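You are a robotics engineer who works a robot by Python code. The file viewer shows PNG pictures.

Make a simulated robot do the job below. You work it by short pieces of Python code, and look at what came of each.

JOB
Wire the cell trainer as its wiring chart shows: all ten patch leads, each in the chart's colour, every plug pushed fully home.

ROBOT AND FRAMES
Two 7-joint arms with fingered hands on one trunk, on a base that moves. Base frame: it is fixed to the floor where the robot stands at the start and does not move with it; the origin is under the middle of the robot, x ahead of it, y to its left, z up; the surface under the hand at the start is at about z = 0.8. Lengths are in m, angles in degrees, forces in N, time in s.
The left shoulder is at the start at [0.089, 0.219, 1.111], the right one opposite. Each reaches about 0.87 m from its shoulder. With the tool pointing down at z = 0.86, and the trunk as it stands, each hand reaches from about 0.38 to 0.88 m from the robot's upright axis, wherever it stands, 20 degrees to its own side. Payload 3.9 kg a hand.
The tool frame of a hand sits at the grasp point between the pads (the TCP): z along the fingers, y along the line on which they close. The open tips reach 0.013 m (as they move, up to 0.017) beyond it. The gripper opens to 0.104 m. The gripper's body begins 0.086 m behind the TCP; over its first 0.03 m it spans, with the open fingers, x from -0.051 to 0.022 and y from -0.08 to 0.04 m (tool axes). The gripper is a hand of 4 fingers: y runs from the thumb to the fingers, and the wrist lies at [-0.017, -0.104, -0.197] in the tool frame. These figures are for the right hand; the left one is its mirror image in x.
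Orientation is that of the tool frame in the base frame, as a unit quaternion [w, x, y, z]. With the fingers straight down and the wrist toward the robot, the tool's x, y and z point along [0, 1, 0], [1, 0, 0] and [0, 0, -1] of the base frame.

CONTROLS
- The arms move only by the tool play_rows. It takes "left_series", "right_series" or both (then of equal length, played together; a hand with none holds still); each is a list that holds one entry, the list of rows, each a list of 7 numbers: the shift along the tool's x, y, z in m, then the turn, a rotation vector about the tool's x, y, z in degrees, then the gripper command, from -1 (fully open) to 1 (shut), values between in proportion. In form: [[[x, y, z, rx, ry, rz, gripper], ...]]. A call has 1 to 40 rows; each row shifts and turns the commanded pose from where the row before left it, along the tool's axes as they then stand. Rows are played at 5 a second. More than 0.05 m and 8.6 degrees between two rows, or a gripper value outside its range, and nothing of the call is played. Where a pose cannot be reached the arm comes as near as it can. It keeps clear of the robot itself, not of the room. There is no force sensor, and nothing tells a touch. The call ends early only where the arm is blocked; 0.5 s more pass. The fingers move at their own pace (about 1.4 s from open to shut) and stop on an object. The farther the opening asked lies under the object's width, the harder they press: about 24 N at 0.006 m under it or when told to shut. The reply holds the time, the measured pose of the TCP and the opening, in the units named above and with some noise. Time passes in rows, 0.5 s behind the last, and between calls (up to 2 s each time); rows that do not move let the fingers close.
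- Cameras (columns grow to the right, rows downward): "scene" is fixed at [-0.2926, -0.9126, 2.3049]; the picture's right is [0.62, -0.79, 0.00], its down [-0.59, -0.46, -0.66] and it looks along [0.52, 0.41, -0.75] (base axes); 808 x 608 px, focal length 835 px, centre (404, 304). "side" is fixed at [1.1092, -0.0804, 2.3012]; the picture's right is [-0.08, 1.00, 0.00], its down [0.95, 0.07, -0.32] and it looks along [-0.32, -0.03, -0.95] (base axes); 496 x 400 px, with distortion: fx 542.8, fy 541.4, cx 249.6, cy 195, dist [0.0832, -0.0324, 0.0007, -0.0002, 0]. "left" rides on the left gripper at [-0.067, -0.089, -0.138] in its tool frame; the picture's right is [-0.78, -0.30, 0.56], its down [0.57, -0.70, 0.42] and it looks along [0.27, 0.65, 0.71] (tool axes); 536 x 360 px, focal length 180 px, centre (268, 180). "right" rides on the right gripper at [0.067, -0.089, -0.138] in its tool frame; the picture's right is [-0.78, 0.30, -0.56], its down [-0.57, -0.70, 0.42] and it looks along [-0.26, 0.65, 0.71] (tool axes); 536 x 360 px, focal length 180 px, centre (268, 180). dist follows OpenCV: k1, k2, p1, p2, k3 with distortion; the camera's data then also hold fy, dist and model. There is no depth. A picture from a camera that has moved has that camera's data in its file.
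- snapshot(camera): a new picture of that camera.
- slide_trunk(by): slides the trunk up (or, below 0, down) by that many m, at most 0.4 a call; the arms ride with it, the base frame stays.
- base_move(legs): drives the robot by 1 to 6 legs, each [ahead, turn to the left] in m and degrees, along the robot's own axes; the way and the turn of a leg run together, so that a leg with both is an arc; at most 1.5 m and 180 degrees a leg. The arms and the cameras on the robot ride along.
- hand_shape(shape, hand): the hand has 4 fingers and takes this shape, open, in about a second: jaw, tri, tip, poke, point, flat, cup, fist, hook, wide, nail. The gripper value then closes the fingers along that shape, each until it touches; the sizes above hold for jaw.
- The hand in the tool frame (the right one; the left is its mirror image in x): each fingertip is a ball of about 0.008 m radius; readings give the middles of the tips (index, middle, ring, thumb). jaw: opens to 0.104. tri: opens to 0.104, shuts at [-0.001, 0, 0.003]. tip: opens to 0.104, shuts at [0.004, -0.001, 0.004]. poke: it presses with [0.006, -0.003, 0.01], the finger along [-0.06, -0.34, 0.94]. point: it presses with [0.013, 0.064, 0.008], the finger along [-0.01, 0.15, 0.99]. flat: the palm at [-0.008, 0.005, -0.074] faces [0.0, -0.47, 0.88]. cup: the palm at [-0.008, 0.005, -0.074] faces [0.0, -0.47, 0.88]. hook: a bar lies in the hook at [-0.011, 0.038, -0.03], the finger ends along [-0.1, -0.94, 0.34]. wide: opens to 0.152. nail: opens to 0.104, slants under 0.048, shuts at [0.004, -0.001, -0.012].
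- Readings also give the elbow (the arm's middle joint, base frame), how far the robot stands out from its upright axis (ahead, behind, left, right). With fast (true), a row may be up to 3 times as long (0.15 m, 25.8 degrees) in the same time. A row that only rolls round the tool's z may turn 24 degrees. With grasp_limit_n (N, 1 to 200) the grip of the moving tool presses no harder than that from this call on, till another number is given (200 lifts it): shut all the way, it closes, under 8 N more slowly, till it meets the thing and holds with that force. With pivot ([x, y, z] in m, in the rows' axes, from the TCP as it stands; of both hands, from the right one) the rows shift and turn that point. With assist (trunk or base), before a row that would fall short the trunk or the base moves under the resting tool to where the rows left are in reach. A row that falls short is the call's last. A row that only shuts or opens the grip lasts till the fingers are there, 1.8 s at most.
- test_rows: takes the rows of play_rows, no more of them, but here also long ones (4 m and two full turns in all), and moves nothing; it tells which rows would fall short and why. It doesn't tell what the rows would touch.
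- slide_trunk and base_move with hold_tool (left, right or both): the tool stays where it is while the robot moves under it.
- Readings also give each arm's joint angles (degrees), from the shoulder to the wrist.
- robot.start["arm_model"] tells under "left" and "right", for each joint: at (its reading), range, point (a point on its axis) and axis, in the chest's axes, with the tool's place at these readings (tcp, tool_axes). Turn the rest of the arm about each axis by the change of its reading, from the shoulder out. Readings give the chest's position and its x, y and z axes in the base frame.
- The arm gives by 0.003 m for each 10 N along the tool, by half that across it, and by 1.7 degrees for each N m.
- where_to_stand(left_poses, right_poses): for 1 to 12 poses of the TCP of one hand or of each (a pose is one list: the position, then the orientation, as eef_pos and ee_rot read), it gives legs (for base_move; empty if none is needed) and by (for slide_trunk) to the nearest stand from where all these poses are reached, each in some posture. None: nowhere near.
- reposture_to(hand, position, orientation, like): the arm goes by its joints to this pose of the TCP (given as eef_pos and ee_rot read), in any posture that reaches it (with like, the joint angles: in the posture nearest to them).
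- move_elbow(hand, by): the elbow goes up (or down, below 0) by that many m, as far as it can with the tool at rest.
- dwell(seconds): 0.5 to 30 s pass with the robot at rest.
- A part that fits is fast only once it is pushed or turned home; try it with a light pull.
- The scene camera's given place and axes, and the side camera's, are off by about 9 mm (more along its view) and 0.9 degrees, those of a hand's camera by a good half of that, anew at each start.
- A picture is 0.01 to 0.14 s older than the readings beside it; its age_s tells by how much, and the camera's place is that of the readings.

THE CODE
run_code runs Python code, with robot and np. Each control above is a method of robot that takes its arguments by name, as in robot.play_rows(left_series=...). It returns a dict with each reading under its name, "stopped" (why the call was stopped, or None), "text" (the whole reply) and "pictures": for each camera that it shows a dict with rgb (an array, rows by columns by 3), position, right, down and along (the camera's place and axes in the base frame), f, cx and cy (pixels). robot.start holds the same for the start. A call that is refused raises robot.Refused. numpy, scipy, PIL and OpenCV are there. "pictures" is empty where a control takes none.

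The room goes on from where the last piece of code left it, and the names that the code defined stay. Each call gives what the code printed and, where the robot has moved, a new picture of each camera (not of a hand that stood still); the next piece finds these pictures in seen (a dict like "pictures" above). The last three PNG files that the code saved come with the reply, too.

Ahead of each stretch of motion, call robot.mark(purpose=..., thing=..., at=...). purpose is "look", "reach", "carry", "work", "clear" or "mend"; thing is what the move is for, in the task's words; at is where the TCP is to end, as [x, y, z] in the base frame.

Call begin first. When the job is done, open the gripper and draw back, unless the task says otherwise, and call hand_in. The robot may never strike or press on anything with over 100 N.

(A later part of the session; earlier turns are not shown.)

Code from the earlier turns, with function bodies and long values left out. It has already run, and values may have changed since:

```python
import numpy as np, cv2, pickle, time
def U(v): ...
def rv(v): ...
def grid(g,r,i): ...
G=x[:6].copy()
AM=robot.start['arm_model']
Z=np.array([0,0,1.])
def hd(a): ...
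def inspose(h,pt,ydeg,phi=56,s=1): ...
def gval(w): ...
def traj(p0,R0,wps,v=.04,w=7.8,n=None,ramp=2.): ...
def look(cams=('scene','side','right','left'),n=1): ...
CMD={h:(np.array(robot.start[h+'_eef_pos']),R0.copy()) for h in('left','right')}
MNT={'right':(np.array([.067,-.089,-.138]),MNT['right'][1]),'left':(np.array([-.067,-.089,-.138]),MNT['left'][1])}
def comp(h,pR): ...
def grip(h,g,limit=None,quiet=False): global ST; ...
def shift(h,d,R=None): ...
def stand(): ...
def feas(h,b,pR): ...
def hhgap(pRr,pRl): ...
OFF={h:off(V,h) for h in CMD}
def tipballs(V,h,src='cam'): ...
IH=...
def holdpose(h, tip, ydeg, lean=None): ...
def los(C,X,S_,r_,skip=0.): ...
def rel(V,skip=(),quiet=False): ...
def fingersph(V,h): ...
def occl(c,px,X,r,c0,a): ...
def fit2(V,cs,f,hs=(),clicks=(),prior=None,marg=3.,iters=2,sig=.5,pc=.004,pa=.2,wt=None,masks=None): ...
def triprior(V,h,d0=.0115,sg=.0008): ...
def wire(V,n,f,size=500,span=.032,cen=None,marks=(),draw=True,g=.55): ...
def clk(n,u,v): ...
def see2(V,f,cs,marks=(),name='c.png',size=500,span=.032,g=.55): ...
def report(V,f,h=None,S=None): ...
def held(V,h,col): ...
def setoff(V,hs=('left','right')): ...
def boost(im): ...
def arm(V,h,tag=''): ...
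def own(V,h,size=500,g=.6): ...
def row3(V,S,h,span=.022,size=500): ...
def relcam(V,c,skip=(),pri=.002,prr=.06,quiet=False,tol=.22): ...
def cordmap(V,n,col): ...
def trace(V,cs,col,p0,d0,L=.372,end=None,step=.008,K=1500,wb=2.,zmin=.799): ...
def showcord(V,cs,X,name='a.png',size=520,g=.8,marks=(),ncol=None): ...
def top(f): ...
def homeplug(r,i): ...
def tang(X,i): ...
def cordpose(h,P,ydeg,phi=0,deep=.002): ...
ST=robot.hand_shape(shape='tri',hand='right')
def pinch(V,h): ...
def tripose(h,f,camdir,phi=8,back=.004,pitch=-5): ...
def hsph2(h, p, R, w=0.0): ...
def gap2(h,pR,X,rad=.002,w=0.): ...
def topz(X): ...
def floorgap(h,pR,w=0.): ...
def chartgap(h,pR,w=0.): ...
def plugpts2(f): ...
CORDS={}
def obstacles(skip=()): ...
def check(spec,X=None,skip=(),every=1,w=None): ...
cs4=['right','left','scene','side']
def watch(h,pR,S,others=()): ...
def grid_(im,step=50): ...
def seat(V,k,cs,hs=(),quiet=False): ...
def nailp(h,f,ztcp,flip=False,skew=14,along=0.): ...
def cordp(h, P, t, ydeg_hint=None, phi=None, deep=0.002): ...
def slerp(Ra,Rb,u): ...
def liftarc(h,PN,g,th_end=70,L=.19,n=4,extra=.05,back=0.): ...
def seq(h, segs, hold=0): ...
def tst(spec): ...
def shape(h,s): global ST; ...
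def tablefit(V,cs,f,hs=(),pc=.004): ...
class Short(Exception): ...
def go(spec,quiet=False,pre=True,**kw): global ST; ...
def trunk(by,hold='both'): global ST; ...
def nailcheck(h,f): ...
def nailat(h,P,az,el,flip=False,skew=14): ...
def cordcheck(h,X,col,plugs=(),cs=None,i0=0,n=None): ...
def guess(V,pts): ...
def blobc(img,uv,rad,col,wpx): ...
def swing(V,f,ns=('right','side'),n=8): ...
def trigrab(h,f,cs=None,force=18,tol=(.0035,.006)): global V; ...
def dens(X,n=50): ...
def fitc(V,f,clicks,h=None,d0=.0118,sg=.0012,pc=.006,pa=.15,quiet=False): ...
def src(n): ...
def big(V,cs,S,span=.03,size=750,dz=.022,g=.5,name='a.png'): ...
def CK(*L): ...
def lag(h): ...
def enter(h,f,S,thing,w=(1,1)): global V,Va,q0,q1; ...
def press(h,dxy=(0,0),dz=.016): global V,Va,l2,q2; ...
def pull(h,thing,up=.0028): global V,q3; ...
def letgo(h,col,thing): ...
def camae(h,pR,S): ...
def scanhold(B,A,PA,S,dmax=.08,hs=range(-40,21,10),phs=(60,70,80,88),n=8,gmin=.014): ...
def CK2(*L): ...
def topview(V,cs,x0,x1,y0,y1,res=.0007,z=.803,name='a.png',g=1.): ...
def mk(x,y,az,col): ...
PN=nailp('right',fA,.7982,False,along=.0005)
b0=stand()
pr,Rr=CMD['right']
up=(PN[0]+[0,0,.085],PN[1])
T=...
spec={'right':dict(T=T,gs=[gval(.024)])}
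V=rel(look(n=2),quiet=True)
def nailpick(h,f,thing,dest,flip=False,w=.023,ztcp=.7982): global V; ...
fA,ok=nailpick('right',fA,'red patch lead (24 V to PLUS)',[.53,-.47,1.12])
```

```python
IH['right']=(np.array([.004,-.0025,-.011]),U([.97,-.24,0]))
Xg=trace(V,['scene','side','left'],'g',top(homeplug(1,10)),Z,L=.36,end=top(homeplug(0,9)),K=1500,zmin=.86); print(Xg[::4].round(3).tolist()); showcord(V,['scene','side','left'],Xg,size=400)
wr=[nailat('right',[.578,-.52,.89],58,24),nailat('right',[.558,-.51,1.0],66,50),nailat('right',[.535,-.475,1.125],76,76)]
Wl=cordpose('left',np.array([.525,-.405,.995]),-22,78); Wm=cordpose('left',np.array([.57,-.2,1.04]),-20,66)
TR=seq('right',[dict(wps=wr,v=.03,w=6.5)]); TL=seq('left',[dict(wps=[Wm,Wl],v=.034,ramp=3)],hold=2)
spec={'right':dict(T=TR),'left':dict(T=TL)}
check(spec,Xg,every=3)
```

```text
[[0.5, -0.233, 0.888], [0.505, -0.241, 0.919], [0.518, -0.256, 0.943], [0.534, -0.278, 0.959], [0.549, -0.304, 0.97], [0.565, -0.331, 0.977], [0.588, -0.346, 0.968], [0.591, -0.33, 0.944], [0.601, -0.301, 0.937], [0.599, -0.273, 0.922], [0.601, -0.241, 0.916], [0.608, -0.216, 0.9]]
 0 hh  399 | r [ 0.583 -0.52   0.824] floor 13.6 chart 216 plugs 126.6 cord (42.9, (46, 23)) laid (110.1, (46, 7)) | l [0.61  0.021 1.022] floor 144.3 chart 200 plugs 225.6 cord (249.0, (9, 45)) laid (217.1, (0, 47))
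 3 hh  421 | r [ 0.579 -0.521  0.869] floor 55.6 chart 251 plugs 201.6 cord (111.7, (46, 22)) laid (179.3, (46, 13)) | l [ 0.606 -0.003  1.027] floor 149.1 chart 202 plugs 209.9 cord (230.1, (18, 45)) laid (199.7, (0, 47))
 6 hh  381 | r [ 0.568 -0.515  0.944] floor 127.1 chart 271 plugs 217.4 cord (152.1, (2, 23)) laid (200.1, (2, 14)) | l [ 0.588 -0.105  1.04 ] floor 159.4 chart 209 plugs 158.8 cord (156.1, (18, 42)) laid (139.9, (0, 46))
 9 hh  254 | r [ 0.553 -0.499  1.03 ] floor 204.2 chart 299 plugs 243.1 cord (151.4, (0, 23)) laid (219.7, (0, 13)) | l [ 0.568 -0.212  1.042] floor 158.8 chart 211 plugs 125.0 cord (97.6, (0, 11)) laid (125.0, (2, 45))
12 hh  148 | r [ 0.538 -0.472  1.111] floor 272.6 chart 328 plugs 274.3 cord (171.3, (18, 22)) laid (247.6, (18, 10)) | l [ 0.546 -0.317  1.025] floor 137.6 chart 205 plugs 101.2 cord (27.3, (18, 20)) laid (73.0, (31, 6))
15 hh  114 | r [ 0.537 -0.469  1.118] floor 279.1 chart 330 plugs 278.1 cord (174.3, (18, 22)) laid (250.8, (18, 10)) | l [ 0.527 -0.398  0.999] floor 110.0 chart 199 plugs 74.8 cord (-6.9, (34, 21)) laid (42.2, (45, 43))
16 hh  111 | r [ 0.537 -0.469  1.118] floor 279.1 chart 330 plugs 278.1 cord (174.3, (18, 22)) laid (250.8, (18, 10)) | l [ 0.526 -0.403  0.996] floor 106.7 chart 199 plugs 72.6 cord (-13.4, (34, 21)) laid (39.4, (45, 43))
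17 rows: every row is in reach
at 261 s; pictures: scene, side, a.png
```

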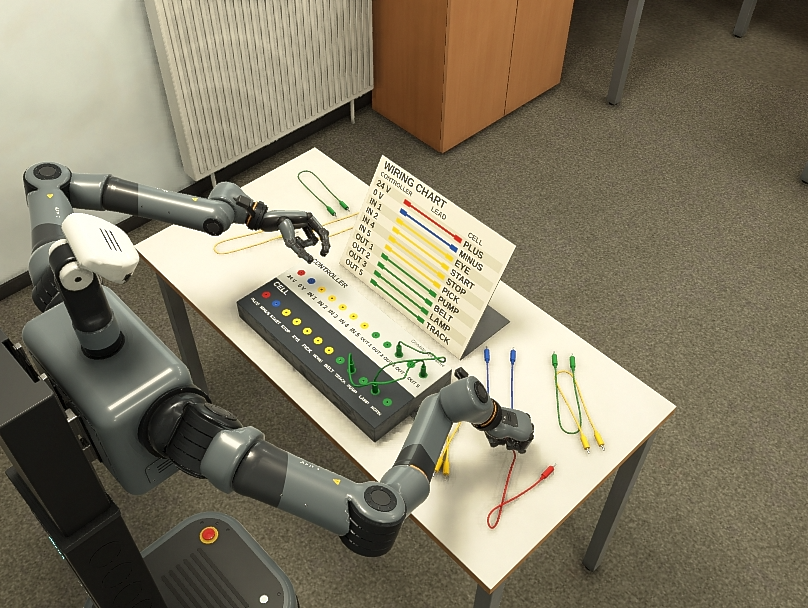

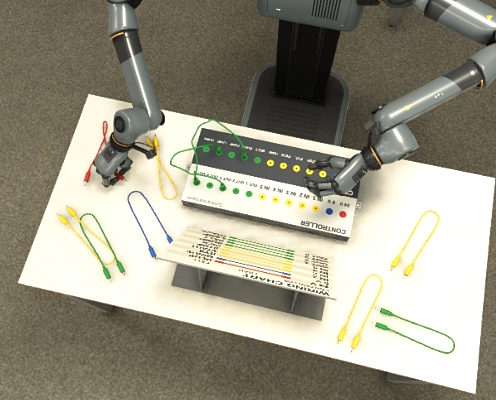

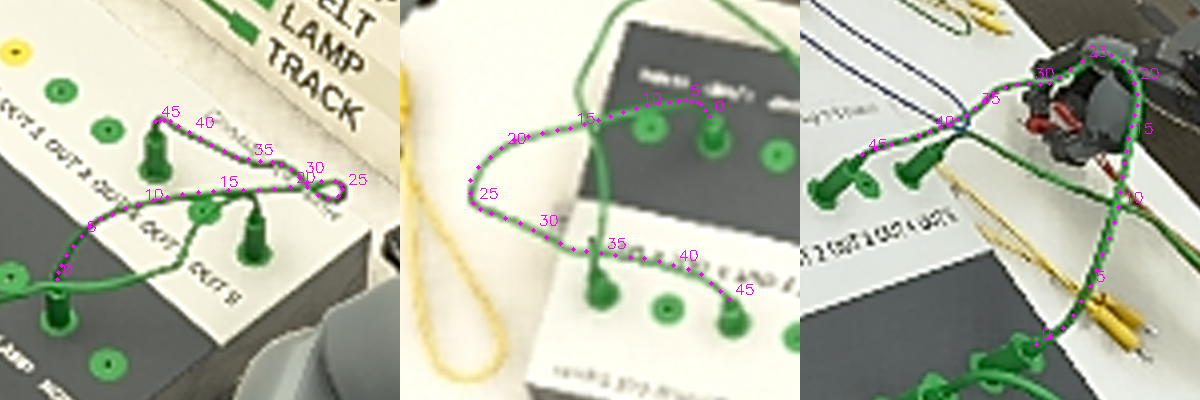

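```python
CORDS['9-10']=Xg
for P,hl,ph in(([.50,-.485,1.0],-15,78),([.49,-.48,1.0],-10,78),([.48,-.49,1.0],-20,80),([.50,-.485,1.01],-15,70)):
    H=cordpose('left',np.array(P),hl,ph,deep=.004); Hw=(H[0]-H[1][:,2]*.06,H[1]); print(P,hl,ph,gap2('left',H,Xg,.002,.022),gap2('left',Hw,Xg,.002,.022),feas('left',stand(),H))
wr=[nailat('right',[.575,-.52,.89],58,24),nailat('right',[.545,-.515,1.01],68,50),nailat('right',[.50,-.48,1.145],82,76)]
Wl=cordpose('left',np.array([.505,-.415,1.02]),-14,76); Wm=cordpose('left',np.array([.555,-.2,1.06]),-18,66)
TR=seq('right',[dict(wps=wr,v=.03,w=6.5)]); TL=seq('left',[dict(wps=[Wm,Wl],v=.034,ramp=3)],hold=2)
spec={'right':dict(T=TR),'left':dict(T=TL)}
check(spec,every=3)
```

```text
[0.5, -0.485, 1.0] -15 78 (49.3, (45, 10)) (13.1, (34, 20)) [ 48.481  -17.4924 -54.9252  58.4526 -12.0483 -18.4415 126.2486]
[0.49, -0.48, 1.0] -10 78 (63.6, (34, 22)) (22.6, (34, 19)) [ 42.8693 -19.7085 -54.2295  61.1181 -24.0432 -23.492  131.8409]
[0.48, -0.49, 1.0] -20 80 (45.7, (45, 9)) (22.3, (34, 20)) [ 47.916  -17.3456 -55.7586  59.7476  -3.1745 -14.9654 118.4089]
[0.5, -0.485, 1.01] -15 70 (63.3, (34, 22)) (36.6, (34, 21)) [ 58.2783 -11.8381 -61.8765  63.427   -0.1124 -28.5284 125.7777]
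 0 hh  399 | r [ 0.583 -0.52   0.824] floor 13.6 chart 216 plugs 126.8 laid (43.1, (46, 73)) | l [0.61  0.021 1.022] floor 144.3 chart 200 plugs 225.6 laid (217.1, (0, 47))
 3 hh  425 | r [ 0.576 -0.521  0.872] floor 58.1 chart 253 plugs 203.0 laid (116.6, (46, 72)) | l [ 0.605 -0.001  1.03 ] floor 151.6 chart 205 plugs 212.2 laid (201.8, (0, 47))
 6 hh  395 | r [ 0.558 -0.517  0.957] floor 140.2 chart 282 plugs 224.7 laid (156.8, (2, 73)) | l [ 0.581 -0.096  1.053] floor 173.1 chart 224 plugs 171.6 laid (151.7, (0, 46))
 9 hh  277 | r [ 0.532 -0.503  1.05 ] floor 223.0 chart 324 plugs 261.7 laid (168.3, (9, 73)) | l [ 0.556 -0.196  1.062] floor 179.6 chart 236 plugs 150.5 laid (117.6, (18, 61))
12 hh  171 | r [ 0.504 -0.476  1.131] floor 292.7 chart 364 plugs 300.1 laid (196.8, (18, 72)) | l [ 0.532 -0.296  1.053] floor 167.8 chart 239 plugs 135.5 laid (60.4, (18, 68))
15 hh  113 | r [ 0.501 -0.473  1.138] floor 299.1 chart 367 plugs 304.5 laid (200.6, (18, 72)) | l [ 0.51  -0.391  1.029] floor 147.9 chart 238 plugs 121.7 laid (23.8, (33, 70))
17 hh  104 | r [ 0.501 -0.473  1.138] floor 299.1 chart 367 plugs 304.5 laid (200.6, (18, 72)) | l [ 0.505 -0.413  1.021] floor 138.5 chart 240 plugs 113.4 laid (19.3, (34, 69))
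18 rows: every row is in reach
at 261 s; pictures: scene, side
```

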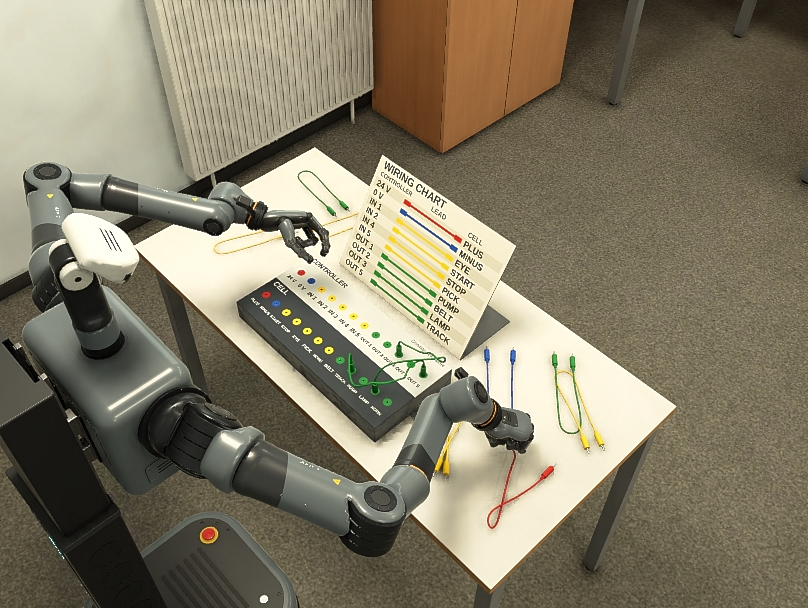

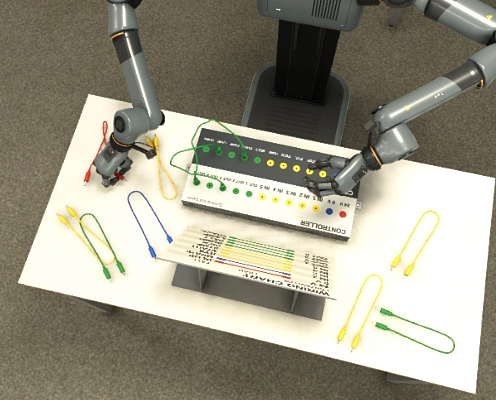

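```python
wr=[nailat('right',[.575,-.52,.89],58,24),nailat('right',[.545,-.505,1.01],68,50),nailat('right',[.51,-.455,1.145],82,76)]
Wl=cordpose('left',np.array([.51,-.395,1.022]),-16,74)
TR=seq('right',[dict(wps=wr,v=.03,w=6.5)]); TL=seq('left',[dict(wps=[Wm,Wl],v=.034,ramp=3)],hold=2)
spec={'right':dict(T=TR),'left':dict(T=TL)}
go(spec)
V=rel(look(n=2),quiet=True); setoff(V)
fA=fit2(V,cs4,held(V,'right','r'),hs=['right'],pc=.004,pa=.2); report(V,fA,'right')
X=trace(V,cs4,'r',top(fA),-fA['a'],L=.36,plugs=[fA]); print(X[::3].round(3).tolist()); showcord(V,cs4,X,size=450,ncol=2)
```

```text
17 rows, clock 265.7
  right [ 0.5121 -0.4484  1.1387] err [0.8 0.1 0.2] w 0.006 q [-12, 97, 19, 92, 159, -57, 25]
  left [ 0.5126 -0.3953  1.0234] err [ 2.2 -1.9 -0.1] w 0.0215 q [46, 2, -58, 87, 5, -32, 116]
left no sockets
c [ 0.5102 -0.4543  1.1434] lean(deg x,y) [-2.1 15.3] sd [0.22 0.4  0.18] rms 0.23
   in hand c [ 5.8 -3.3 -9.3] a [ 0.95  -0.313  0.018] tips along [ -1.9 -17.2  -2.2] dist [11.7 46.3 12.3]
[[0.511, -0.46, 1.123], [0.508, -0.463, 1.1], [0.499, -0.464, 1.078], [0.491, -0.464, 1.055], [0.486, -0.463, 1.032], [0.481, -0.463, 1.008], [0.471, -0.467, 0.987], [0.457, -0.477, 0.97], [0.448, -0.497, 0.964], [0.451, -0.52, 0.961], [0.459, -0.542, 0.955], [0.46, -0.561, 0.943], [0.449, -0.569, 0.924], [0.445, -0.58, 0.903], [0.448, -0.597, 0.886], [0.451, -0.613, 0.869]]
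at 266 s; pictures: scene, right, left, side, a.png
```

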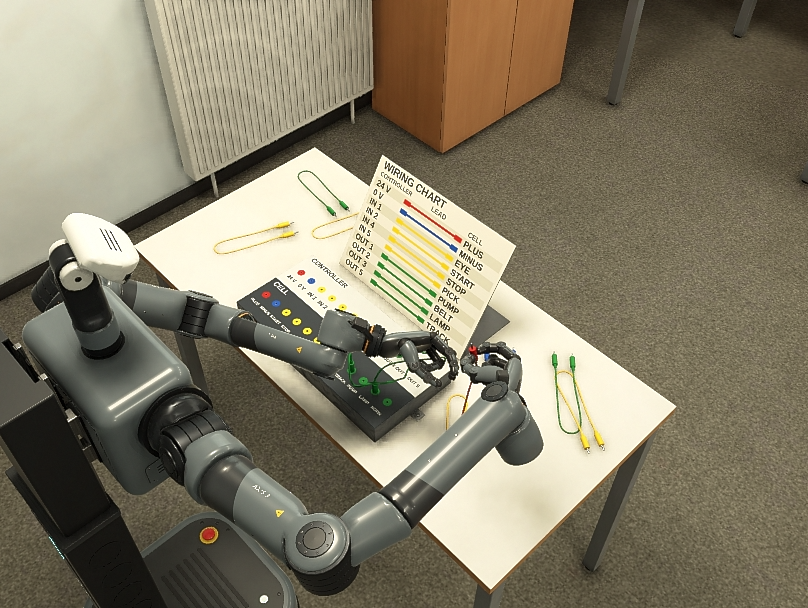

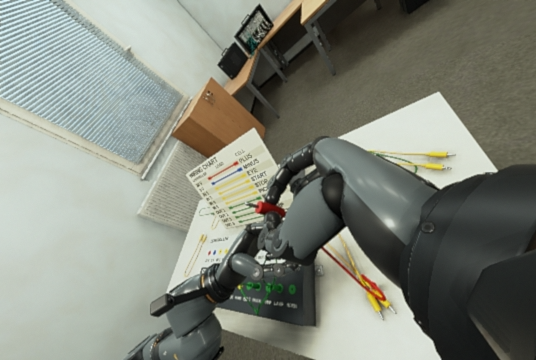

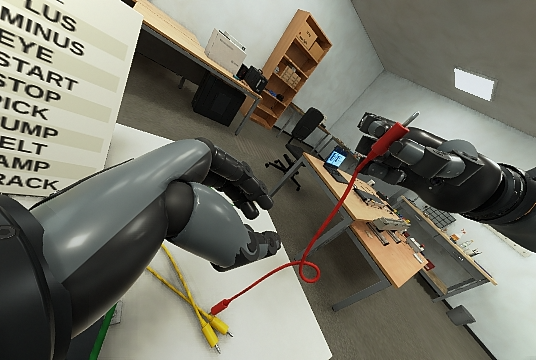

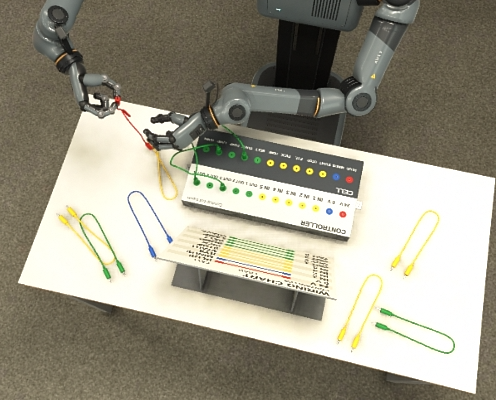

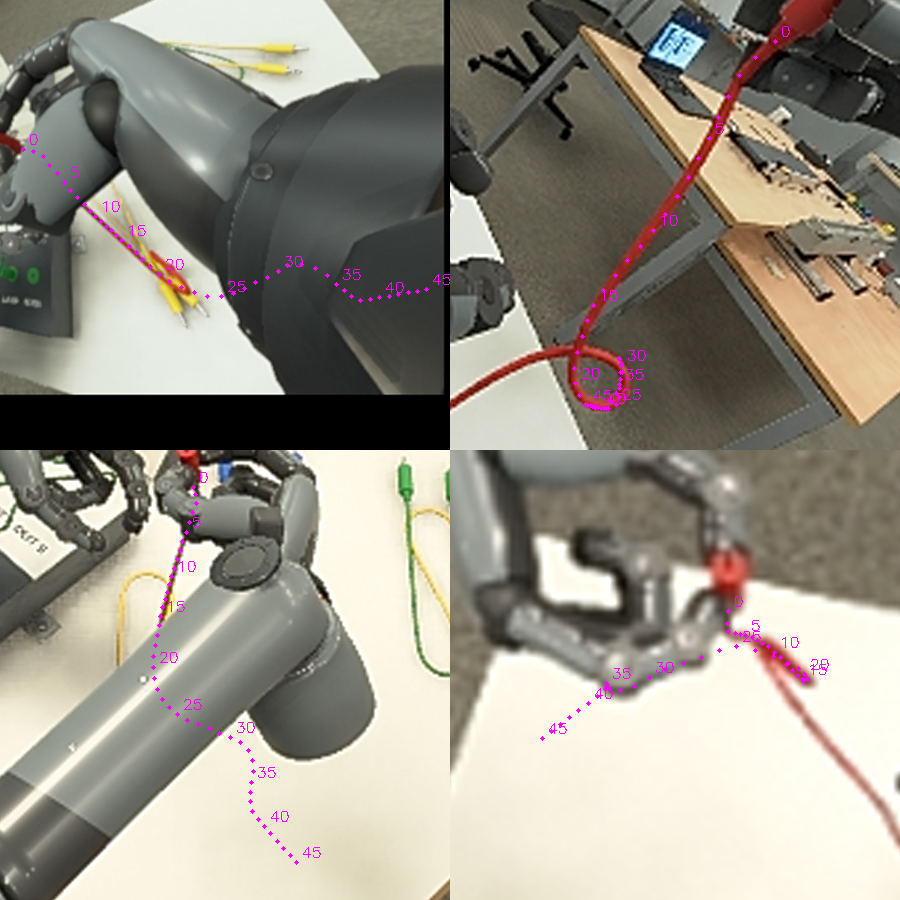

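```python
V=rel(look(n=2),quiet=True)
X=trace(V,cs4,'r',top(fA),-fA['a'],L=.168,plugs=[fA]); i=14; print(X[i],tang(X,i))
PB=cordpose('left',X[i],-20,84,deep=.004); print(PB[1].T@tang(X,i),feas('left',stand(),PB))
pre=(PB[0]-PB[1][:,2]*.03,PB[1])
spec={'left':dict(wps=[comp('left',pre),comp('left',PB)+(.014,)],v=.025)}
check(spec,X,every=2)
robot.mark(purpose='reach',thing='red lead: its cord',at=[float(x) for x in PB[0]])
go(spec)
V,Y,c=cordcheck('left',X,'r',[fA],n=20)
showcord(V,['left','scene','right'],Y,size=400,marks=[b[0] for b in tipballs(V,'left')])
```

```text
left no sockets
[ 0.4825 -0.4632  1.016 ] [-0.2947 -0.0565 -0.9539]
[ 0.9326 -0.2675  0.2423] [ 43.2884 -13.2085 -55.0616  68.8053  -1.1456 -15.5475 116.2102]
 0 hh   93 | l [ 0.505 -0.402  1.023] floor 140.4 chart 237 plugs 113.8 cord (53.0, (9, 12)) laid (17.5, (34, 69))
 2 hh   73 | l [ 0.484 -0.446  1.018] floor 108.1 chart 252 plugs 81.2 cord (7.2, (9, 12)) laid (41.6, (34, 70))
 4 hh   68 | l [ 0.48  -0.462  1.017] floor 106.3 chart 258 plugs 81.2 cord (5.5, (9, 13)) laid (47.2, (45, 58))
5 rows: every row is in reach
5 rows, clock 266.9
  left [ 0.4809 -0.4629  1.0154] err [ 1.  -1.1 -1.3] w 0.0215 q [46, -11, -59, 67, -10, -13, 131]
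left no sockets
cord in tool [ 1.7 -1.5  0.4]
at 267 s; pictures: scene, left, side, a.png
```

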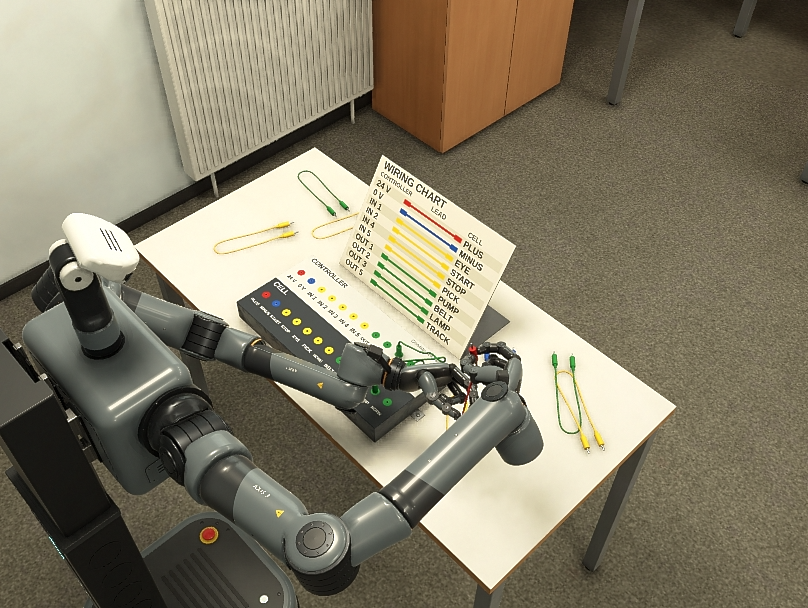

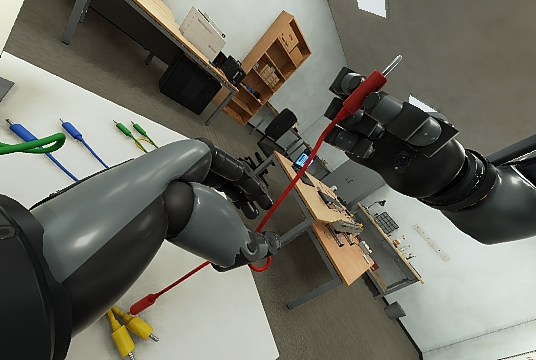

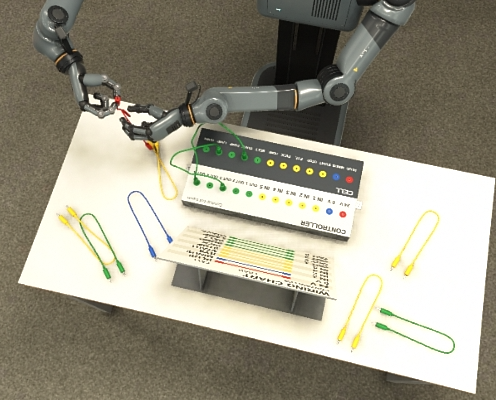

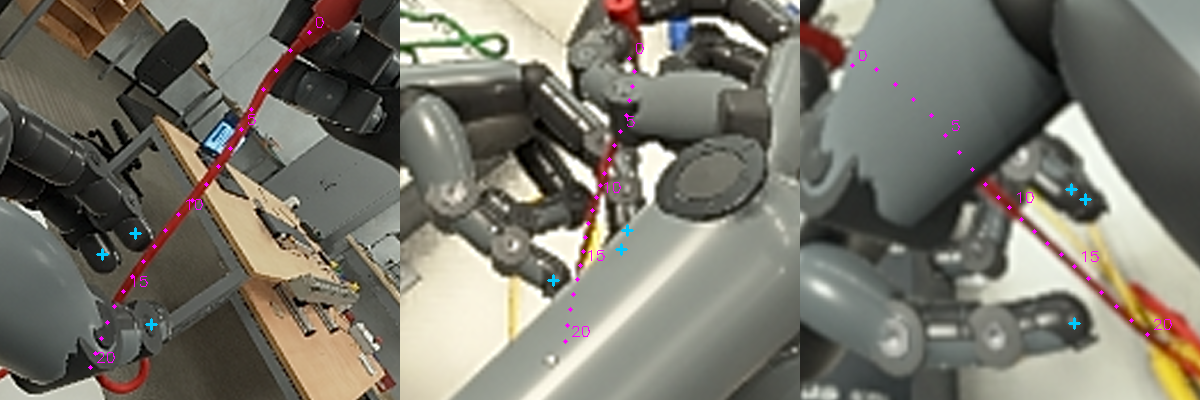

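```python
grip('left',1,10,quiet=True); print(np.round(np.array(ST['left_fingertips'])[[0,1,3]]*1e3,1).tolist())
def tipover(A,B,P0,hB,azA,wB,wA,L=.112,vB=.033,vA=.035,holdA=0,ph1=58,ph2=48):
    sg=1 if B=='left' else -1; pr,Rr=CMD[A]; dR=hd(hB-90*sg); k=L/.104
    La=cordpose(B,P0+[0,0,.02*k],hB,ph1,deep=.004); Lb=cordpose(B,P0+[0,0,.025*k],hB,ph2,deep=.004)
    Ra=(pr+dR*.058*k+[0,0,.012*k],rv(np.cross(hd(azA),Z)*10)@Rr); Rb=(Ra[0]+dR*.06+[0,0,.005],Ra[1])
    cB,cA=CMD[B],CMD[A]
    TB=traj(*cB,[La],n=5,ramp=1); TB+=[TB[-1]]; TB+=traj(*TB[-1],[Lb],n=2,ramp=1); TB+=traj(*TB[-1],wB,vB,ramp=4)
    TA=traj(*cA,[Ra],n=5,ramp=1); TA+=[TA[-1]]; TA+=traj(*TA[-1],[Rb],n=3,ramp=1); TA+=[TA[-1]]*holdA; TA+=traj(*TA[-1],wA,vA,ramp=3)
    return {B:dict(T=TB),A:dict(T=TA,gs=[1.]*5+[gval(.03)])}
P0=pinch(V,'left')
wB=[cordpose('left',np.array(p),hh,45,deep=.004) for p,hh in(([.50,-.40,1.17],-18),([.545,-.22,1.235],-12),([.585,.03,1.20],-2),([.60,.175,1.115],5))]
wA=[inspose('right',np.array([.52,-.44,1.13]),0,55,-1),inspose('right',np.array([.54,-.24,1.07]),12,35,-1),inspose('right',np.array([.55,.02,.975]),22,22,-1)]
spec=tipover('right','left',P0,-20,82,wB,wA,holdA=4)
check(spec,every=2)
```

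```text
[[-6.8, 6.3, 5.5], [11.4, 4.9, 5.6], [0.5, -9.3, 4.0]]
 0 hh   68 | l [ 0.48  -0.463  1.019] floor 119.6 chart 261 plugs 93.6 laid (56.4, (34, 71)) | r [ 0.509 -0.456  1.14 ] floor 299.9 chart 354 plugs 293.5 laid (188.6, (18, 72))
 2 hh   71 | l [ 0.481 -0.466  1.028] floor 172.1 chart 273 plugs 144.7 laid (68.4, (34, 71)) | r [ 0.498 -0.485  1.147] floor 303.1 chart 377 plugs 317.7 laid (213.9, (18, 72))
 4 hh   77 | l [ 0.481 -0.469  1.035] floor 198.7 chart 284 plugs 183.4 laid (84.0, (34, 71)) | r [ 0.49  -0.507  1.151] floor 305.1 chart 395 plugs 336.6 laid (233.9, (18, 72))
 6 hh   86 | l [ 0.481 -0.469  1.038] floor 208.1 chart 289 plugs 195.7 laid (92.1, (34, 71)) | r [ 0.485 -0.521  1.153] floor 306.4 chart 397 plugs 342.8 laid (240.8, (18, 72))
 8 hh  116 | l [ 0.481 -0.468  1.045] floor 216.5 chart 297 plugs 208.1 laid (103.6, (34, 71)) | r [ 0.469 -0.564  1.156] floor 310.1 chart 432 plugs 378.4 laid (279.2, (18, 72))
10 hh  104 | l [ 0.485 -0.457  1.081] floor 241.9 chart 309 plugs 230.1 laid (126.0, (31, 72)) | r [ 0.469 -0.564  1.156] floor 310.1 chart 432 plugs 378.4 laid (279.2, (18, 72))
12 hh  109 | l [ 0.492 -0.428  1.139] floor 285.8 chart 324 plugs 264.8 laid (160.2, (31, 71)) | r [ 0.469 -0.564  1.156] floor 310.1 chart 432 plugs 378.4 laid (279.2, (18, 72))
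14 hh  133 | l [ 0.503 -0.388  1.18 ] floor 317.3 chart 331 plugs 289.3 laid (190.0, (31, 71)) | r [ 0.479 -0.547  1.154] floor 311.8 chart 416 plugs 363.6 laid (263.4, (18, 72))
16 hh  150 | l [ 0.518 -0.331  1.21 ] floor 340.2 chart 334 plugs 310.3 laid (216.2, (18, 70)) | r [ 0.503 -0.499  1.145] floor 313.8 chart 370 plugs 321.9 laid (218.7, (18, 72))
18 hh  172 | l [ 0.535 -0.264  1.231] floor 360.1 chart 340 plugs 326.5 laid (243.6, (18, 69)) | r [ 0.52  -0.441  1.133] floor 294.1 chart 327 plugs 276.9 laid (171.2, (18, 72))
20 hh  183 | l [ 0.549 -0.199  1.235] floor 364.4 chart 340 plugs 331.1 laid (268.2, (18, 66)) | r [ 0.529 -0.376  1.116] floor 254.5 chart 290 plugs 230.1 laid (125.8, (18, 72))
22 hh  183 | l [ 0.561 -0.133  1.23 ] floor 359.4 chart 337 plugs 328.1 laid (293.8, (18, 62)) | r [ 0.536 -0.305  1.094] floor 224.1 chart 263 plugs 191.3 laid (100.3, (18, 69))
24 hh  183 | l [ 0.572 -0.066  1.221] floor 349.7 chart 332 plugs 333.1 laid (310.2, (18, 45)) | r [ 0.541 -0.234  1.072] floor 202.2 chart 254 plugs 170.4 laid (101.4, (31, 68))
26 hh  182 | l [ 0.581 -0.     1.208] floor 336.7 chart 327 plugs 347.3 laid (326.8, (0, 45)) | r [ 0.544 -0.166  1.049] floor 179.8 chart 249 plugs 147.2 laid (115.2, (29, 62))
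28 hh  175 | l [0.589 0.061 1.19 ] floor 319.1 chart 321 plugs 364.7 laid (347.3, (0, 46)) | r [ 0.547 -0.099  1.024] floor 156.1 chart 243 plugs 133.2 laid (110.8, (0, 45))
30 hh  157 | l [0.595 0.119 1.157] floor 286.5 chart 309 plugs 378.4 laid (364.8, (0, 46)) | r [ 0.549 -0.031  0.999] floor 131.1 chart 238 plugs 150.1 laid (134.6, (2, 46))
32 hh  144 | l [0.599 0.161 1.127] floor 255.6 chart 302 plugs 390.1 laid (379.8, (0, 46)) | r [0.55  0.014 0.981] floor 113.7 chart 234 plugs 170.1 laid (159.7, (29, 47))
34 hh  147 | l [0.6   0.174 1.116] floor 245.3 chart 300 plugs 394.9 laid (385.7, (0, 46)) | r [0.55  0.019 0.979] floor 111.5 chart 234 plugs 173.0 laid (162.8, (43, 45))
35 rows: every row is in reach
at 268 s; pictures: scene, left, side
```

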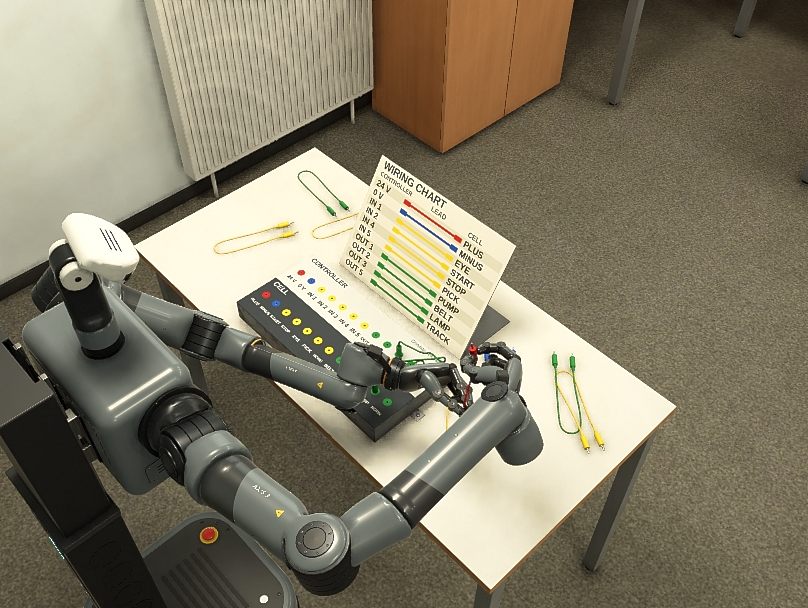

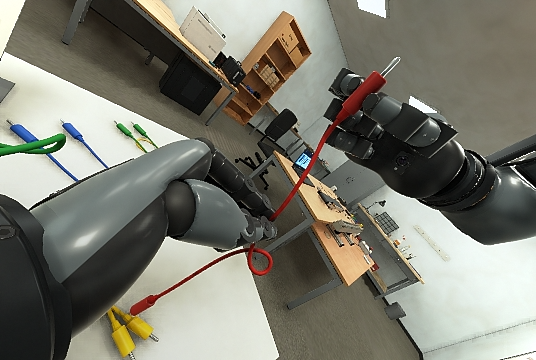

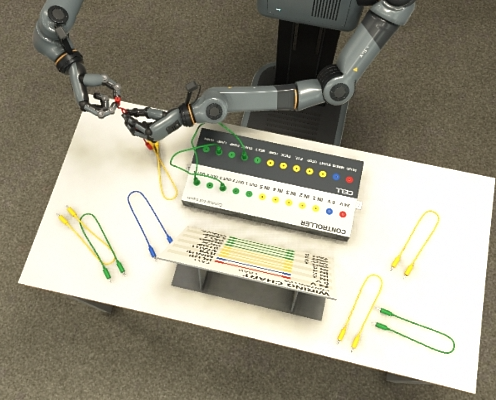

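```python
wB=[cordpose('left',np.array(p),hh,45,deep=.004) for p,hh in(([.495,-.43,1.185],-18),([.54,-.24,1.245],-12),([.585,.03,1.205],-2),([.60,.175,1.125],5))]
spec=tipover('right','left',P0,-20,82,wB,wA,holdA=6)
tst(spec)
robot.mark(purpose='carry',thing='red patch lead (24 V to PLUS)',at=[.60,.175,1.125])
go(spec); shape('right','tri')
V=rel(look(n=1),quiet=True)
```

```text
36 rows, hands apart 0.068 : every row is in reach
36 rows, clock 278.0
  left [0.6018 0.1724 1.1254] err [ 1.7 -1.9 -0.3] w 0.0002 q [69, 120, -64, 136, 99, -25, 73]
  right [0.55   0.0188 0.9799] err [-0.1 -0.6  0.8] w 0.0296 q [56, 42, -55, 121, 52, -64, 62]
at 279 s; pictures: scene, right, left, side
```

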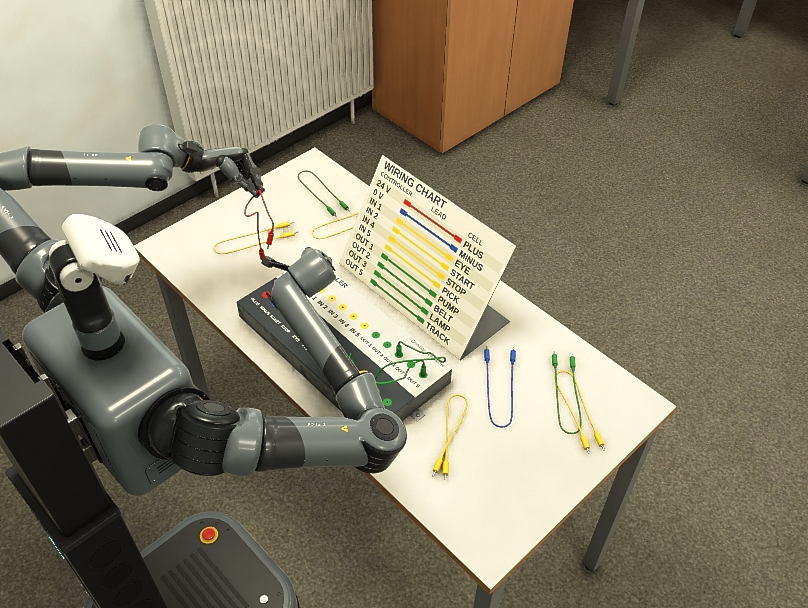

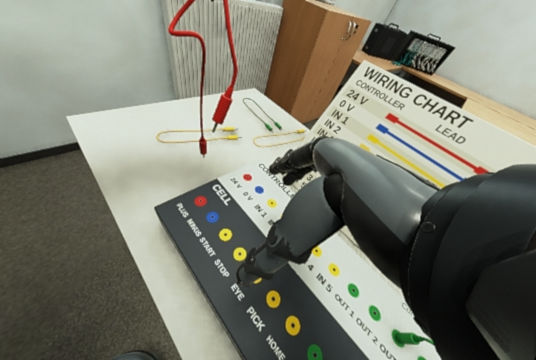

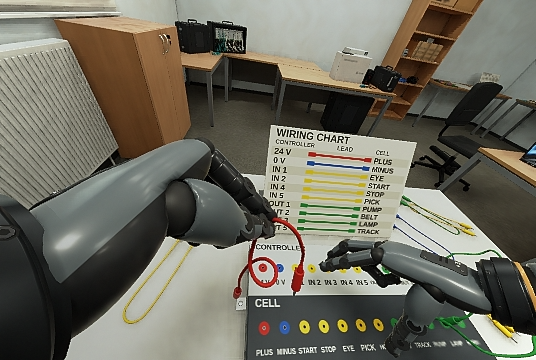

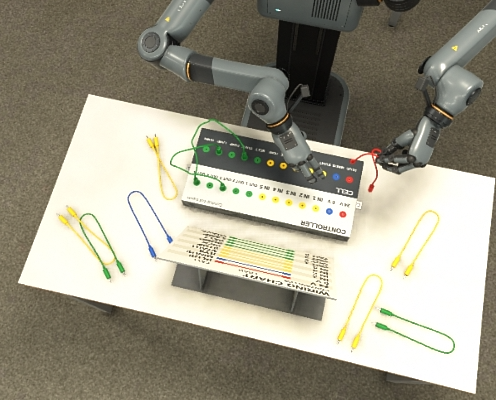

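```python
V=rel(look(n=1),quiet=True); setoff(V)
c2=guess(V,dict(right=(203,147),left=(237,293),side=(372,187))); c1=guess(V,dict(right=(222,108),left=(299,277),scene=(271,237)))
f2=fit2(V,cs4,dict(c=c2,a=-Z,col='r'),pc=.015,pa=.4,iters=4); report(V,f2)
f1=fit2(V,cs4[:3],dict(c=c1,a=-Z,col='r'),pc=.015,pa=.4,iters=4); report(V,f1)
swing(V,f2,n=6); P_=pinch(V,'left'); print(P_)
see2(V,f2,cs4,span=.04,g=.8,size=300)
```

```text
[0.6023 0.1898 0.9197] [[-0.66, -0.35], [-0.24, -0.05], [-1.39, 0.56]]
[0.5771 0.1197 1.0351] [[1.1, -0.34], [-0.34, 0.61], [-1.04, 0.5]]
c [0.6026 0.1904 0.9204] lean(deg x,y) [2.9 2.9] sd [0.48 0.49 0.52] rms 0.15
c [0.5769 0.1222 1.0323] lean(deg x,y) [-21.9   3.4] sd [0.32 0.28 0.22] rms 0.15
right mm [[-0.3, -0.3, -0.3, -0.3, -0.3, -0.3], [-2.3, -2.3, -2.2, -2.3, -2.3, -2.2]]
side mm [[0.3, 0.3, 0.3, 0.3, 0.3, 0.3], [-1.2, -1.2, -1.3, -1.2, -1.3, -1.2]]
[0.6035 0.1709 1.1223]
at 284 s; pictures: c.png
```

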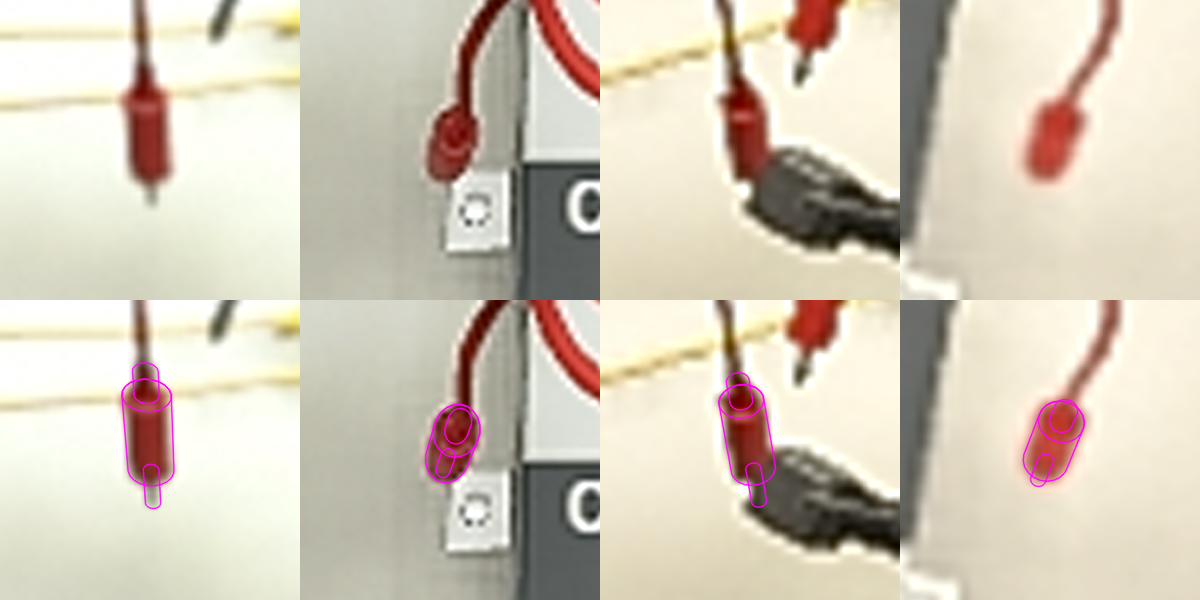

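```python
XL=trace(V,cs4,'r',top(f2),-f2['a'],L=.12,plugs=[f1,f2],K=600); XS=trace(V,cs4[:3],'r',top(f1),-f1['a'],L=.112,end=P_,plugs=[f1,f2],K=600); print(XL[::3].round(3).tolist())
XO=np.r_[plugpts2(f1),XS]
for cd in(70,85,100,115,130,145,160):
    for ph in(12,22):
        q=tripose('right',f2,hd(cd),phi=ph,back=.005,pitch=-5); print(cd,ph,gap2('right',q,XL[3:],w=.03),gap2('right',q,XO,.005,w=.03),hhgap(q,CMD['left'])[0],feas('right',stand(),q) is not None)
```

```text
[[0.602, 0.189, 0.942], [0.6, 0.189, 0.966], [0.601, 0.189, 0.99], [0.601, 0.186, 1.014], [0.6, 0.181, 1.037], [0.597, 0.174, 1.06]]
70 12 (-2.8, (40, 6)) (2.7, (35, 4)) 0.039 True
70 22 (9.5, (40, 6)) (6.4, (35, 4)) 0.061 True
85 12 (-3.6, (40, 6)) (-1.1, (35, 4)) 0.043 True
85 22 (8.6, (40, 6)) (4.0, (39, 4)) 0.064 True
100 12 (-4.3, (40, 6)) (-16.2, (36, 4)) 0.046 True
100 22 (7.8, (40, 6)) (-12.2, (39, 4)) 0.068 True
115 12 (-4.8, (40, 6)) (-18.1, (43, 3)) 0.051 True
115 22 (7.0, (40, 5)) (-16.9, (43, 3)) 0.07 True
130 12 (-5.2, (40, 5)) (-27.9, (43, 1)) 0.053 True
130 22 (6.2, (40, 5)) (-12.2, (43, 2)) 0.071 True
145 12 (-5.6, (40, 5)) (-21.6, (43, 0)) 0.054 True
145 22 (5.5, (40, 5)) (-0.0, (43, 1)) 0.074 True
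160 12 (-5.7, (40, 5)) (-7.7, (43, 5)) 0.056 True
160 22 (5.0, (40, 5)) (14.2, (43, 5)) 0.07 True
at 284 s; pictures: none, as the robot has not moved
```

```python
def rotf(f,Rz,P,P2): return dict(f,c=P2+Rz@(f['c']-P),a=Rz@f['a'])
for dy in(-40,-20,0,20,40):
    Rz=rv([0,0,dy]); g2=rotf(f2,Rz,P_,P_); Xo=P_+(XO-P_)@Rz.T; Xl=P_+(XL-P_)@Rz.T; s=''
    for cd in(60,75,90,105,120,135,150,165):
        q=tripose('right',g2,hd(cd),phi=24,back=.005,pitch=-5); g=min(gap2('right',(q[0]-hd(cd)*d+Z*d*.1,q[1]),Xo,.005,w=.03)[0] for d in(0,.02,.04,.06)); s+=' %d:%4.0f'%(cd,g)
    print(dy,s)
```

```text
-40  60: -14 75: -14 90:  -8 105:   4 120:  19 135:  26 150:  27 165:  37
-20  60: -15 75:  -9 90: -16 105: -11 120:  -0 135:  14 150:  24 165:  26
0  60:  -7 75: -13 90:  -7 105: -17 120: -14 135:  -4 150:   9 165:  22
20  60:   4 75:  -7 90:  -9 105: -12 120: -14 135: -14 150:  -8 165:   4
40  60:  19 75:   7 90:  -5 105:  -4 120: -15 135:  -9 150: -16 165: -11
at 284 s; pictures: none, as the robot has not moved
```

```python
S=grid(G,1,0); key=(1,0); print(S)
TRI={'right':(np.array([-.0017,.0008,.0068]),U([-.19,-.13,.97])),'left':(np.array([.0017,.0008,.0068]),U([.19,-.13,.97]))}
IH['right']=TRI['right']; PRt=holdpose('right',S+[0,0,.006],32); print(camae('right',PRt,S))
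def scanwatch(B,A,PA,S,dmax,zmin,hs,phs=(60,70,80),n=8,umin=315,dS=None,azs=range(0,130,10),ds=(0,.02)):
    out=[]; T_=S+[0,0,.035]; aA=camae(A,PA,S)[0]; sg=1 if B=='left' else -1; aa,ra=hsph2(A,*PA,.004); O=obstacles(()); Cc=np.concatenate(list(CORDS.values()))
    for az in azs:
      for z in(zmin,zmin+.015):
        for dd in ds:
            r2=(dmax-dd)**2-(z-T_[2])**2
            if r2<=0: continue
            P=np.r_[(T_+np.sqrt(r2)*hd(sg*az))[:2],z]
            for hl in hs:
                for ph in phs:
                    H=cordpose(B,P,sg*hl,ph,deep=.004); C=H[0]+H[1]@MNT[B][0]; y=(H[1]@MNT[B][1]).T@(S-C); uv=y[:2]/y[2]*180+[268,180]; u=uv[0] if B=='left' else 536-uv[0]
                    if uv[1]>330 or u<umin: continue
                    g=hhgap(*( (PA,H) if A=='right' else (H,PA)))[0]
                    if g<.016: continue
                    a_,e_=camae(B,H,S); b,rb=hsph2(B,*H); l=min(los(C,S+[0,0,.004],b[:-2],rb[:-2])[0],los(C,S+[0,0,.004],aa,ra)[0]); da=abs((a_-aA+180)%360-180)
                    if l<.004 or floorgap(B,H)<25 or chartgap(B,H)<25 or gap2(B,H,O,.006)[0]<15: continue
                    gs=99 if dS is None else gap2(A,PA,P+np.linspace(dS[0],dS[1],4)@rv([0,0,sg*hl]).T,.006)[0]
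                    if gs<12: continue
                    lc=los(C,S+[0,0,.004],Cc,np.full(len(Cc),.002))[0]; gc=gap2(B,H,Cc)[0]
                    out.append((e_+max(0,abs(da-90)-15)*.6-min(g,.03)*200+y[2]*60+max(0,.008-lc)*2000+max(0,5-gc)*.5,P.round(3).tolist(),sg*hl,ph,'gap',g,'daz',round(da),'el',round(e_),'los',l,lc,'px',uv.round().tolist(),'short',gs,'laid',gc,H))
    out.sort(key=lambda t:t[0]); k=0; res=[]
    for o in out:
        if feas(B,stand(),o[-1]) is not None:
            print(*o[1:-1]); k+=1; res.append(o)
            if k>=n: break
    return res
dS=[rv([0,0,-5])@(x-P_) for x in(XS[6],f1['tip'])]
res=scanwatch('left','right',PRt,S,.16,.985,range(-50,11,10),dS=dS)
```

```text
[0.5575 0.1424 0.8531]
(np.float64(-167.91127257350644), np.float64(56.46400394907869))
at 284 s; pictures: none, as the robot has not moved
```

```python
res=scanwatch('left','right',PRt,S,.16,.975,range(-50,21,10),phs=(50,60,70,80),dS=dS,umin=305)
print(); res=scanwatch('left','right',PRt,S,.16,.975,range(-50,21,10),phs=(50,60,70,80),dS=dS,umin=0)
```

```text
[0.603, 0.269, 0.975] -20 60 gap 0.093 daz 99 el 46 los 0.009 0.304 px [308.0, 261.0] short 63.9 laid 424.9
[0.581, 0.275, 0.975] -10 60 gap 0.096 daz 89 el 46 los 0.01 0.304 px [308.0, 261.0] short 68.6 laid 427.6
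[0.558, 0.277, 0.975] 0 60 gap 0.099 daz 79 el 46 los 0.011 0.304 px [308.0, 261.0] short 72.7 laid 427.6
[0.603, 0.269, 0.975] -10 60 gap 0.095 daz 94 el 48 los 0.008 0.304 px [313.0, 275.0] short 57.1 laid 426.3
[0.581, 0.275, 0.975] 0 60 gap 0.099 daz 84 el 48 los 0.009 0.304 px [313.0, 275.0] short 61.7 laid 429.0
[0.625, 0.259, 0.975] -20 60 gap 0.092 daz 104 el 48 los 0.007 0.304 px [313.0, 275.0] short 53.0 laid 420.8
[0.625, 0.259, 0.975] -10 60 gap 0.089 daz 99 el 49 los 0.007 0.304 px [317.0, 291.0] short 47.9 laid 422.2
[0.603, 0.269, 0.975] 0 60 gap 0.092 daz 89 el 49 los 0.008 0.304 px [317.0, 291.0] short 51.6 laid 426.8

[0.603, 0.269, 0.975] -10 80 gap 0.096 daz 96 el 39 los 0.013 0.304 px [277.0, 289.0] short 57.1 laid 428.4
[0.558, 0.277, 0.975] 10 80 gap 0.103 daz 76 el 39 los 0.014 0.304 px [277.0, 289.0] short 65.9 laid 427.1
[0.581, 0.275, 0.975] 0 80 gap 0.099 daz 86 el 39 los 0.014 0.304 px [277.0, 289.0] short 61.7 laid 429.1
[0.603, 0.269, 0.975] -20 80 gap 0.097 daz 102 el 38 los 0.007 0.304 px [274.0, 274.0] short 63.9 laid 427.8
[0.581, 0.275, 0.975] -10 80 gap 0.099 daz 92 el 38 los 0.007 0.304 px [274.0, 274.0] short 68.6 laid 430.5
[0.558, 0.277, 0.975] 0 80 gap 0.102 daz 82 el 38 los 0.007 0.304 px [274.0, 274.0] short 72.7 laid 428.5
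[0.625, 0.259, 0.975] -10 80 gap 0.09 daz 101 el 40 los 0.012 0.304 px [279.0, 306.0] short 47.9 laid 423.3
[0.581, 0.275, 0.975] 10 80 gap 0.096 daz 81 el 40 los 0.014 0.304 px [279.0, 306.0] short 56.0 laid 427.8
at 284 s; pictures: none, as the robot has not moved
```

```python
Rz=rv([0,0,-30]); cP=np.array([.585,.185,.925]); P2=cP-Rz@(f2['c']-P_); g2=rotf(f2,Rz,P_,P2); g1=rotf(f1,Rz,P_,P2); Xo=P2+(XO-P_)@Rz.T
Hh=(CMD['left'][0]+(P2-P_)+(Rz-np.eye(3))@(CMD['left'][0]+OFF['left'][0]-P_),Rz@CMD['left'][1])
cd=138; PG_=tripose('right',g2,hd(cd),phi=24,back=.005,pitch=-5); R_=PG_[1]; pre=(PG_[0]-hd(cd)*.04+Z*.006,R_)
spec={'right':dict(wps=[(np.array([.6,.09,.955]),slerp(CMD['right'][1],R_,.85)),pre+(.02,)],v=.025,g=gval(.030),gr=(0,1e-3)),'left':dict(wps=[Hh],w=4,ramp=3,early=True)}
check(spec,Xo,every=2)
robot.mark(purpose='reach',thing='red plug for PLUS',at=[float(x) for x in PG_[0]])
go(spec)
V=rel(look(n=1),quiet=True); swing(V,g2,n=5)
V=rel(look(n=2),quiet=True); setoff(V)
f2=fit2(V,cs4,g2,hs=['right'],pc=.012,pa=.4,iters=4); report(V,f2); see2(V,f2,cs4,span=.045,g=.7,size=300)
```

```text
0 hh  148 | r [0.554 0.024 0.977] floor 109.9 chart 230 plugs 176.9 cord (108.8, (14, 6)) laid (163.5, (43, 45)) | l [0.599 0.174 1.126] floor 255.4 chart 305 plugs 400.5 cord (-0.5, (0, 19)) laid (390.7, (0, 46))
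 2 hh  125 | r [0.58  0.055 0.966] floor 99.4 chart 203 plugs 190.7 cord (94.8, (40, 6)) laid (167.6, (45, 45)) | l [0.594 0.174 1.127] floor 256.1 chart 306 plugs 400.2 cord (-2.5, (0, 19)) laid (390.2, (0, 46))
 4 hh  107 | r [0.6   0.089 0.955] floor 88.2 chart 185 plugs 190.6 cord (84.7, (41, 6)) laid (170.0, (45, 46)) | l [0.587 0.173 1.128] floor 257.3 chart 308 plugs 399.6 cord (0.5, (0, 19)) laid (389.2, (9, 46))
 6 hh   99 | r [0.61  0.124 0.947] floor 79.3 chart 176 plugs 199.6 cord (66.0, (46, 8)) laid (181.7, (45, 46)) | l [0.579 0.172 1.129] floor 258.4 chart 310 plugs 397.3 cord (-2.2, (9, 19)) laid (386.5, (9, 46))
 8 hh   87 | r [0.614 0.153 0.94 ] floor 73.1 chart 173 plugs 211.0 cord (38.2, (46, 7)) laid (195.3, (45, 46)) | l [0.574 0.171 1.13 ] floor 259.2 chart 311 plugs 395.9 cord (-4.4, (9, 18)) laid (384.9, (9, 46))
 9 hh   84 | r [0.614 0.157 0.94 ] floor 72.3 chart 174 plugs 212.8 cord (34.4, (46, 7)) laid (197.4, (45, 46)) | l [0.574 0.171 1.13 ] floor 259.3 chart 311 plugs 395.8 cord (-4.3, (9, 18)) laid (384.7, (9, 46))
10 rows: every row is in reach
10 rows, clock 289.0
  right [0.6151 0.1576 0.939 ] err [ 0.8  0.2 -0.8] w 0.0305 q [67, 16, -61, 83, 71, -48, 24]
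  left [0.5734 0.171  1.1295] err [-0.3  0.  -0.8] w 0.0002 q [79, 111, -69, 117, 150, -47, 10]
right mm [[-0.6, -0.6, -0.6, -0.6, -0.6], [-4.3, -4.3, -4.3, -4.3, -4.3]]
side mm [[3.6, 3.6, 3.6, 3.6, 3.6], [0.1, 0.1, 0.0, 0.0, 0.0]]
c [0.5853 0.1882 0.9253] lean(deg x,y) [5.8 2.7] sd [0.3  0.42 0.44] rms 0.15
at 289 s; pictures: scene, right, left, side, c.png
```

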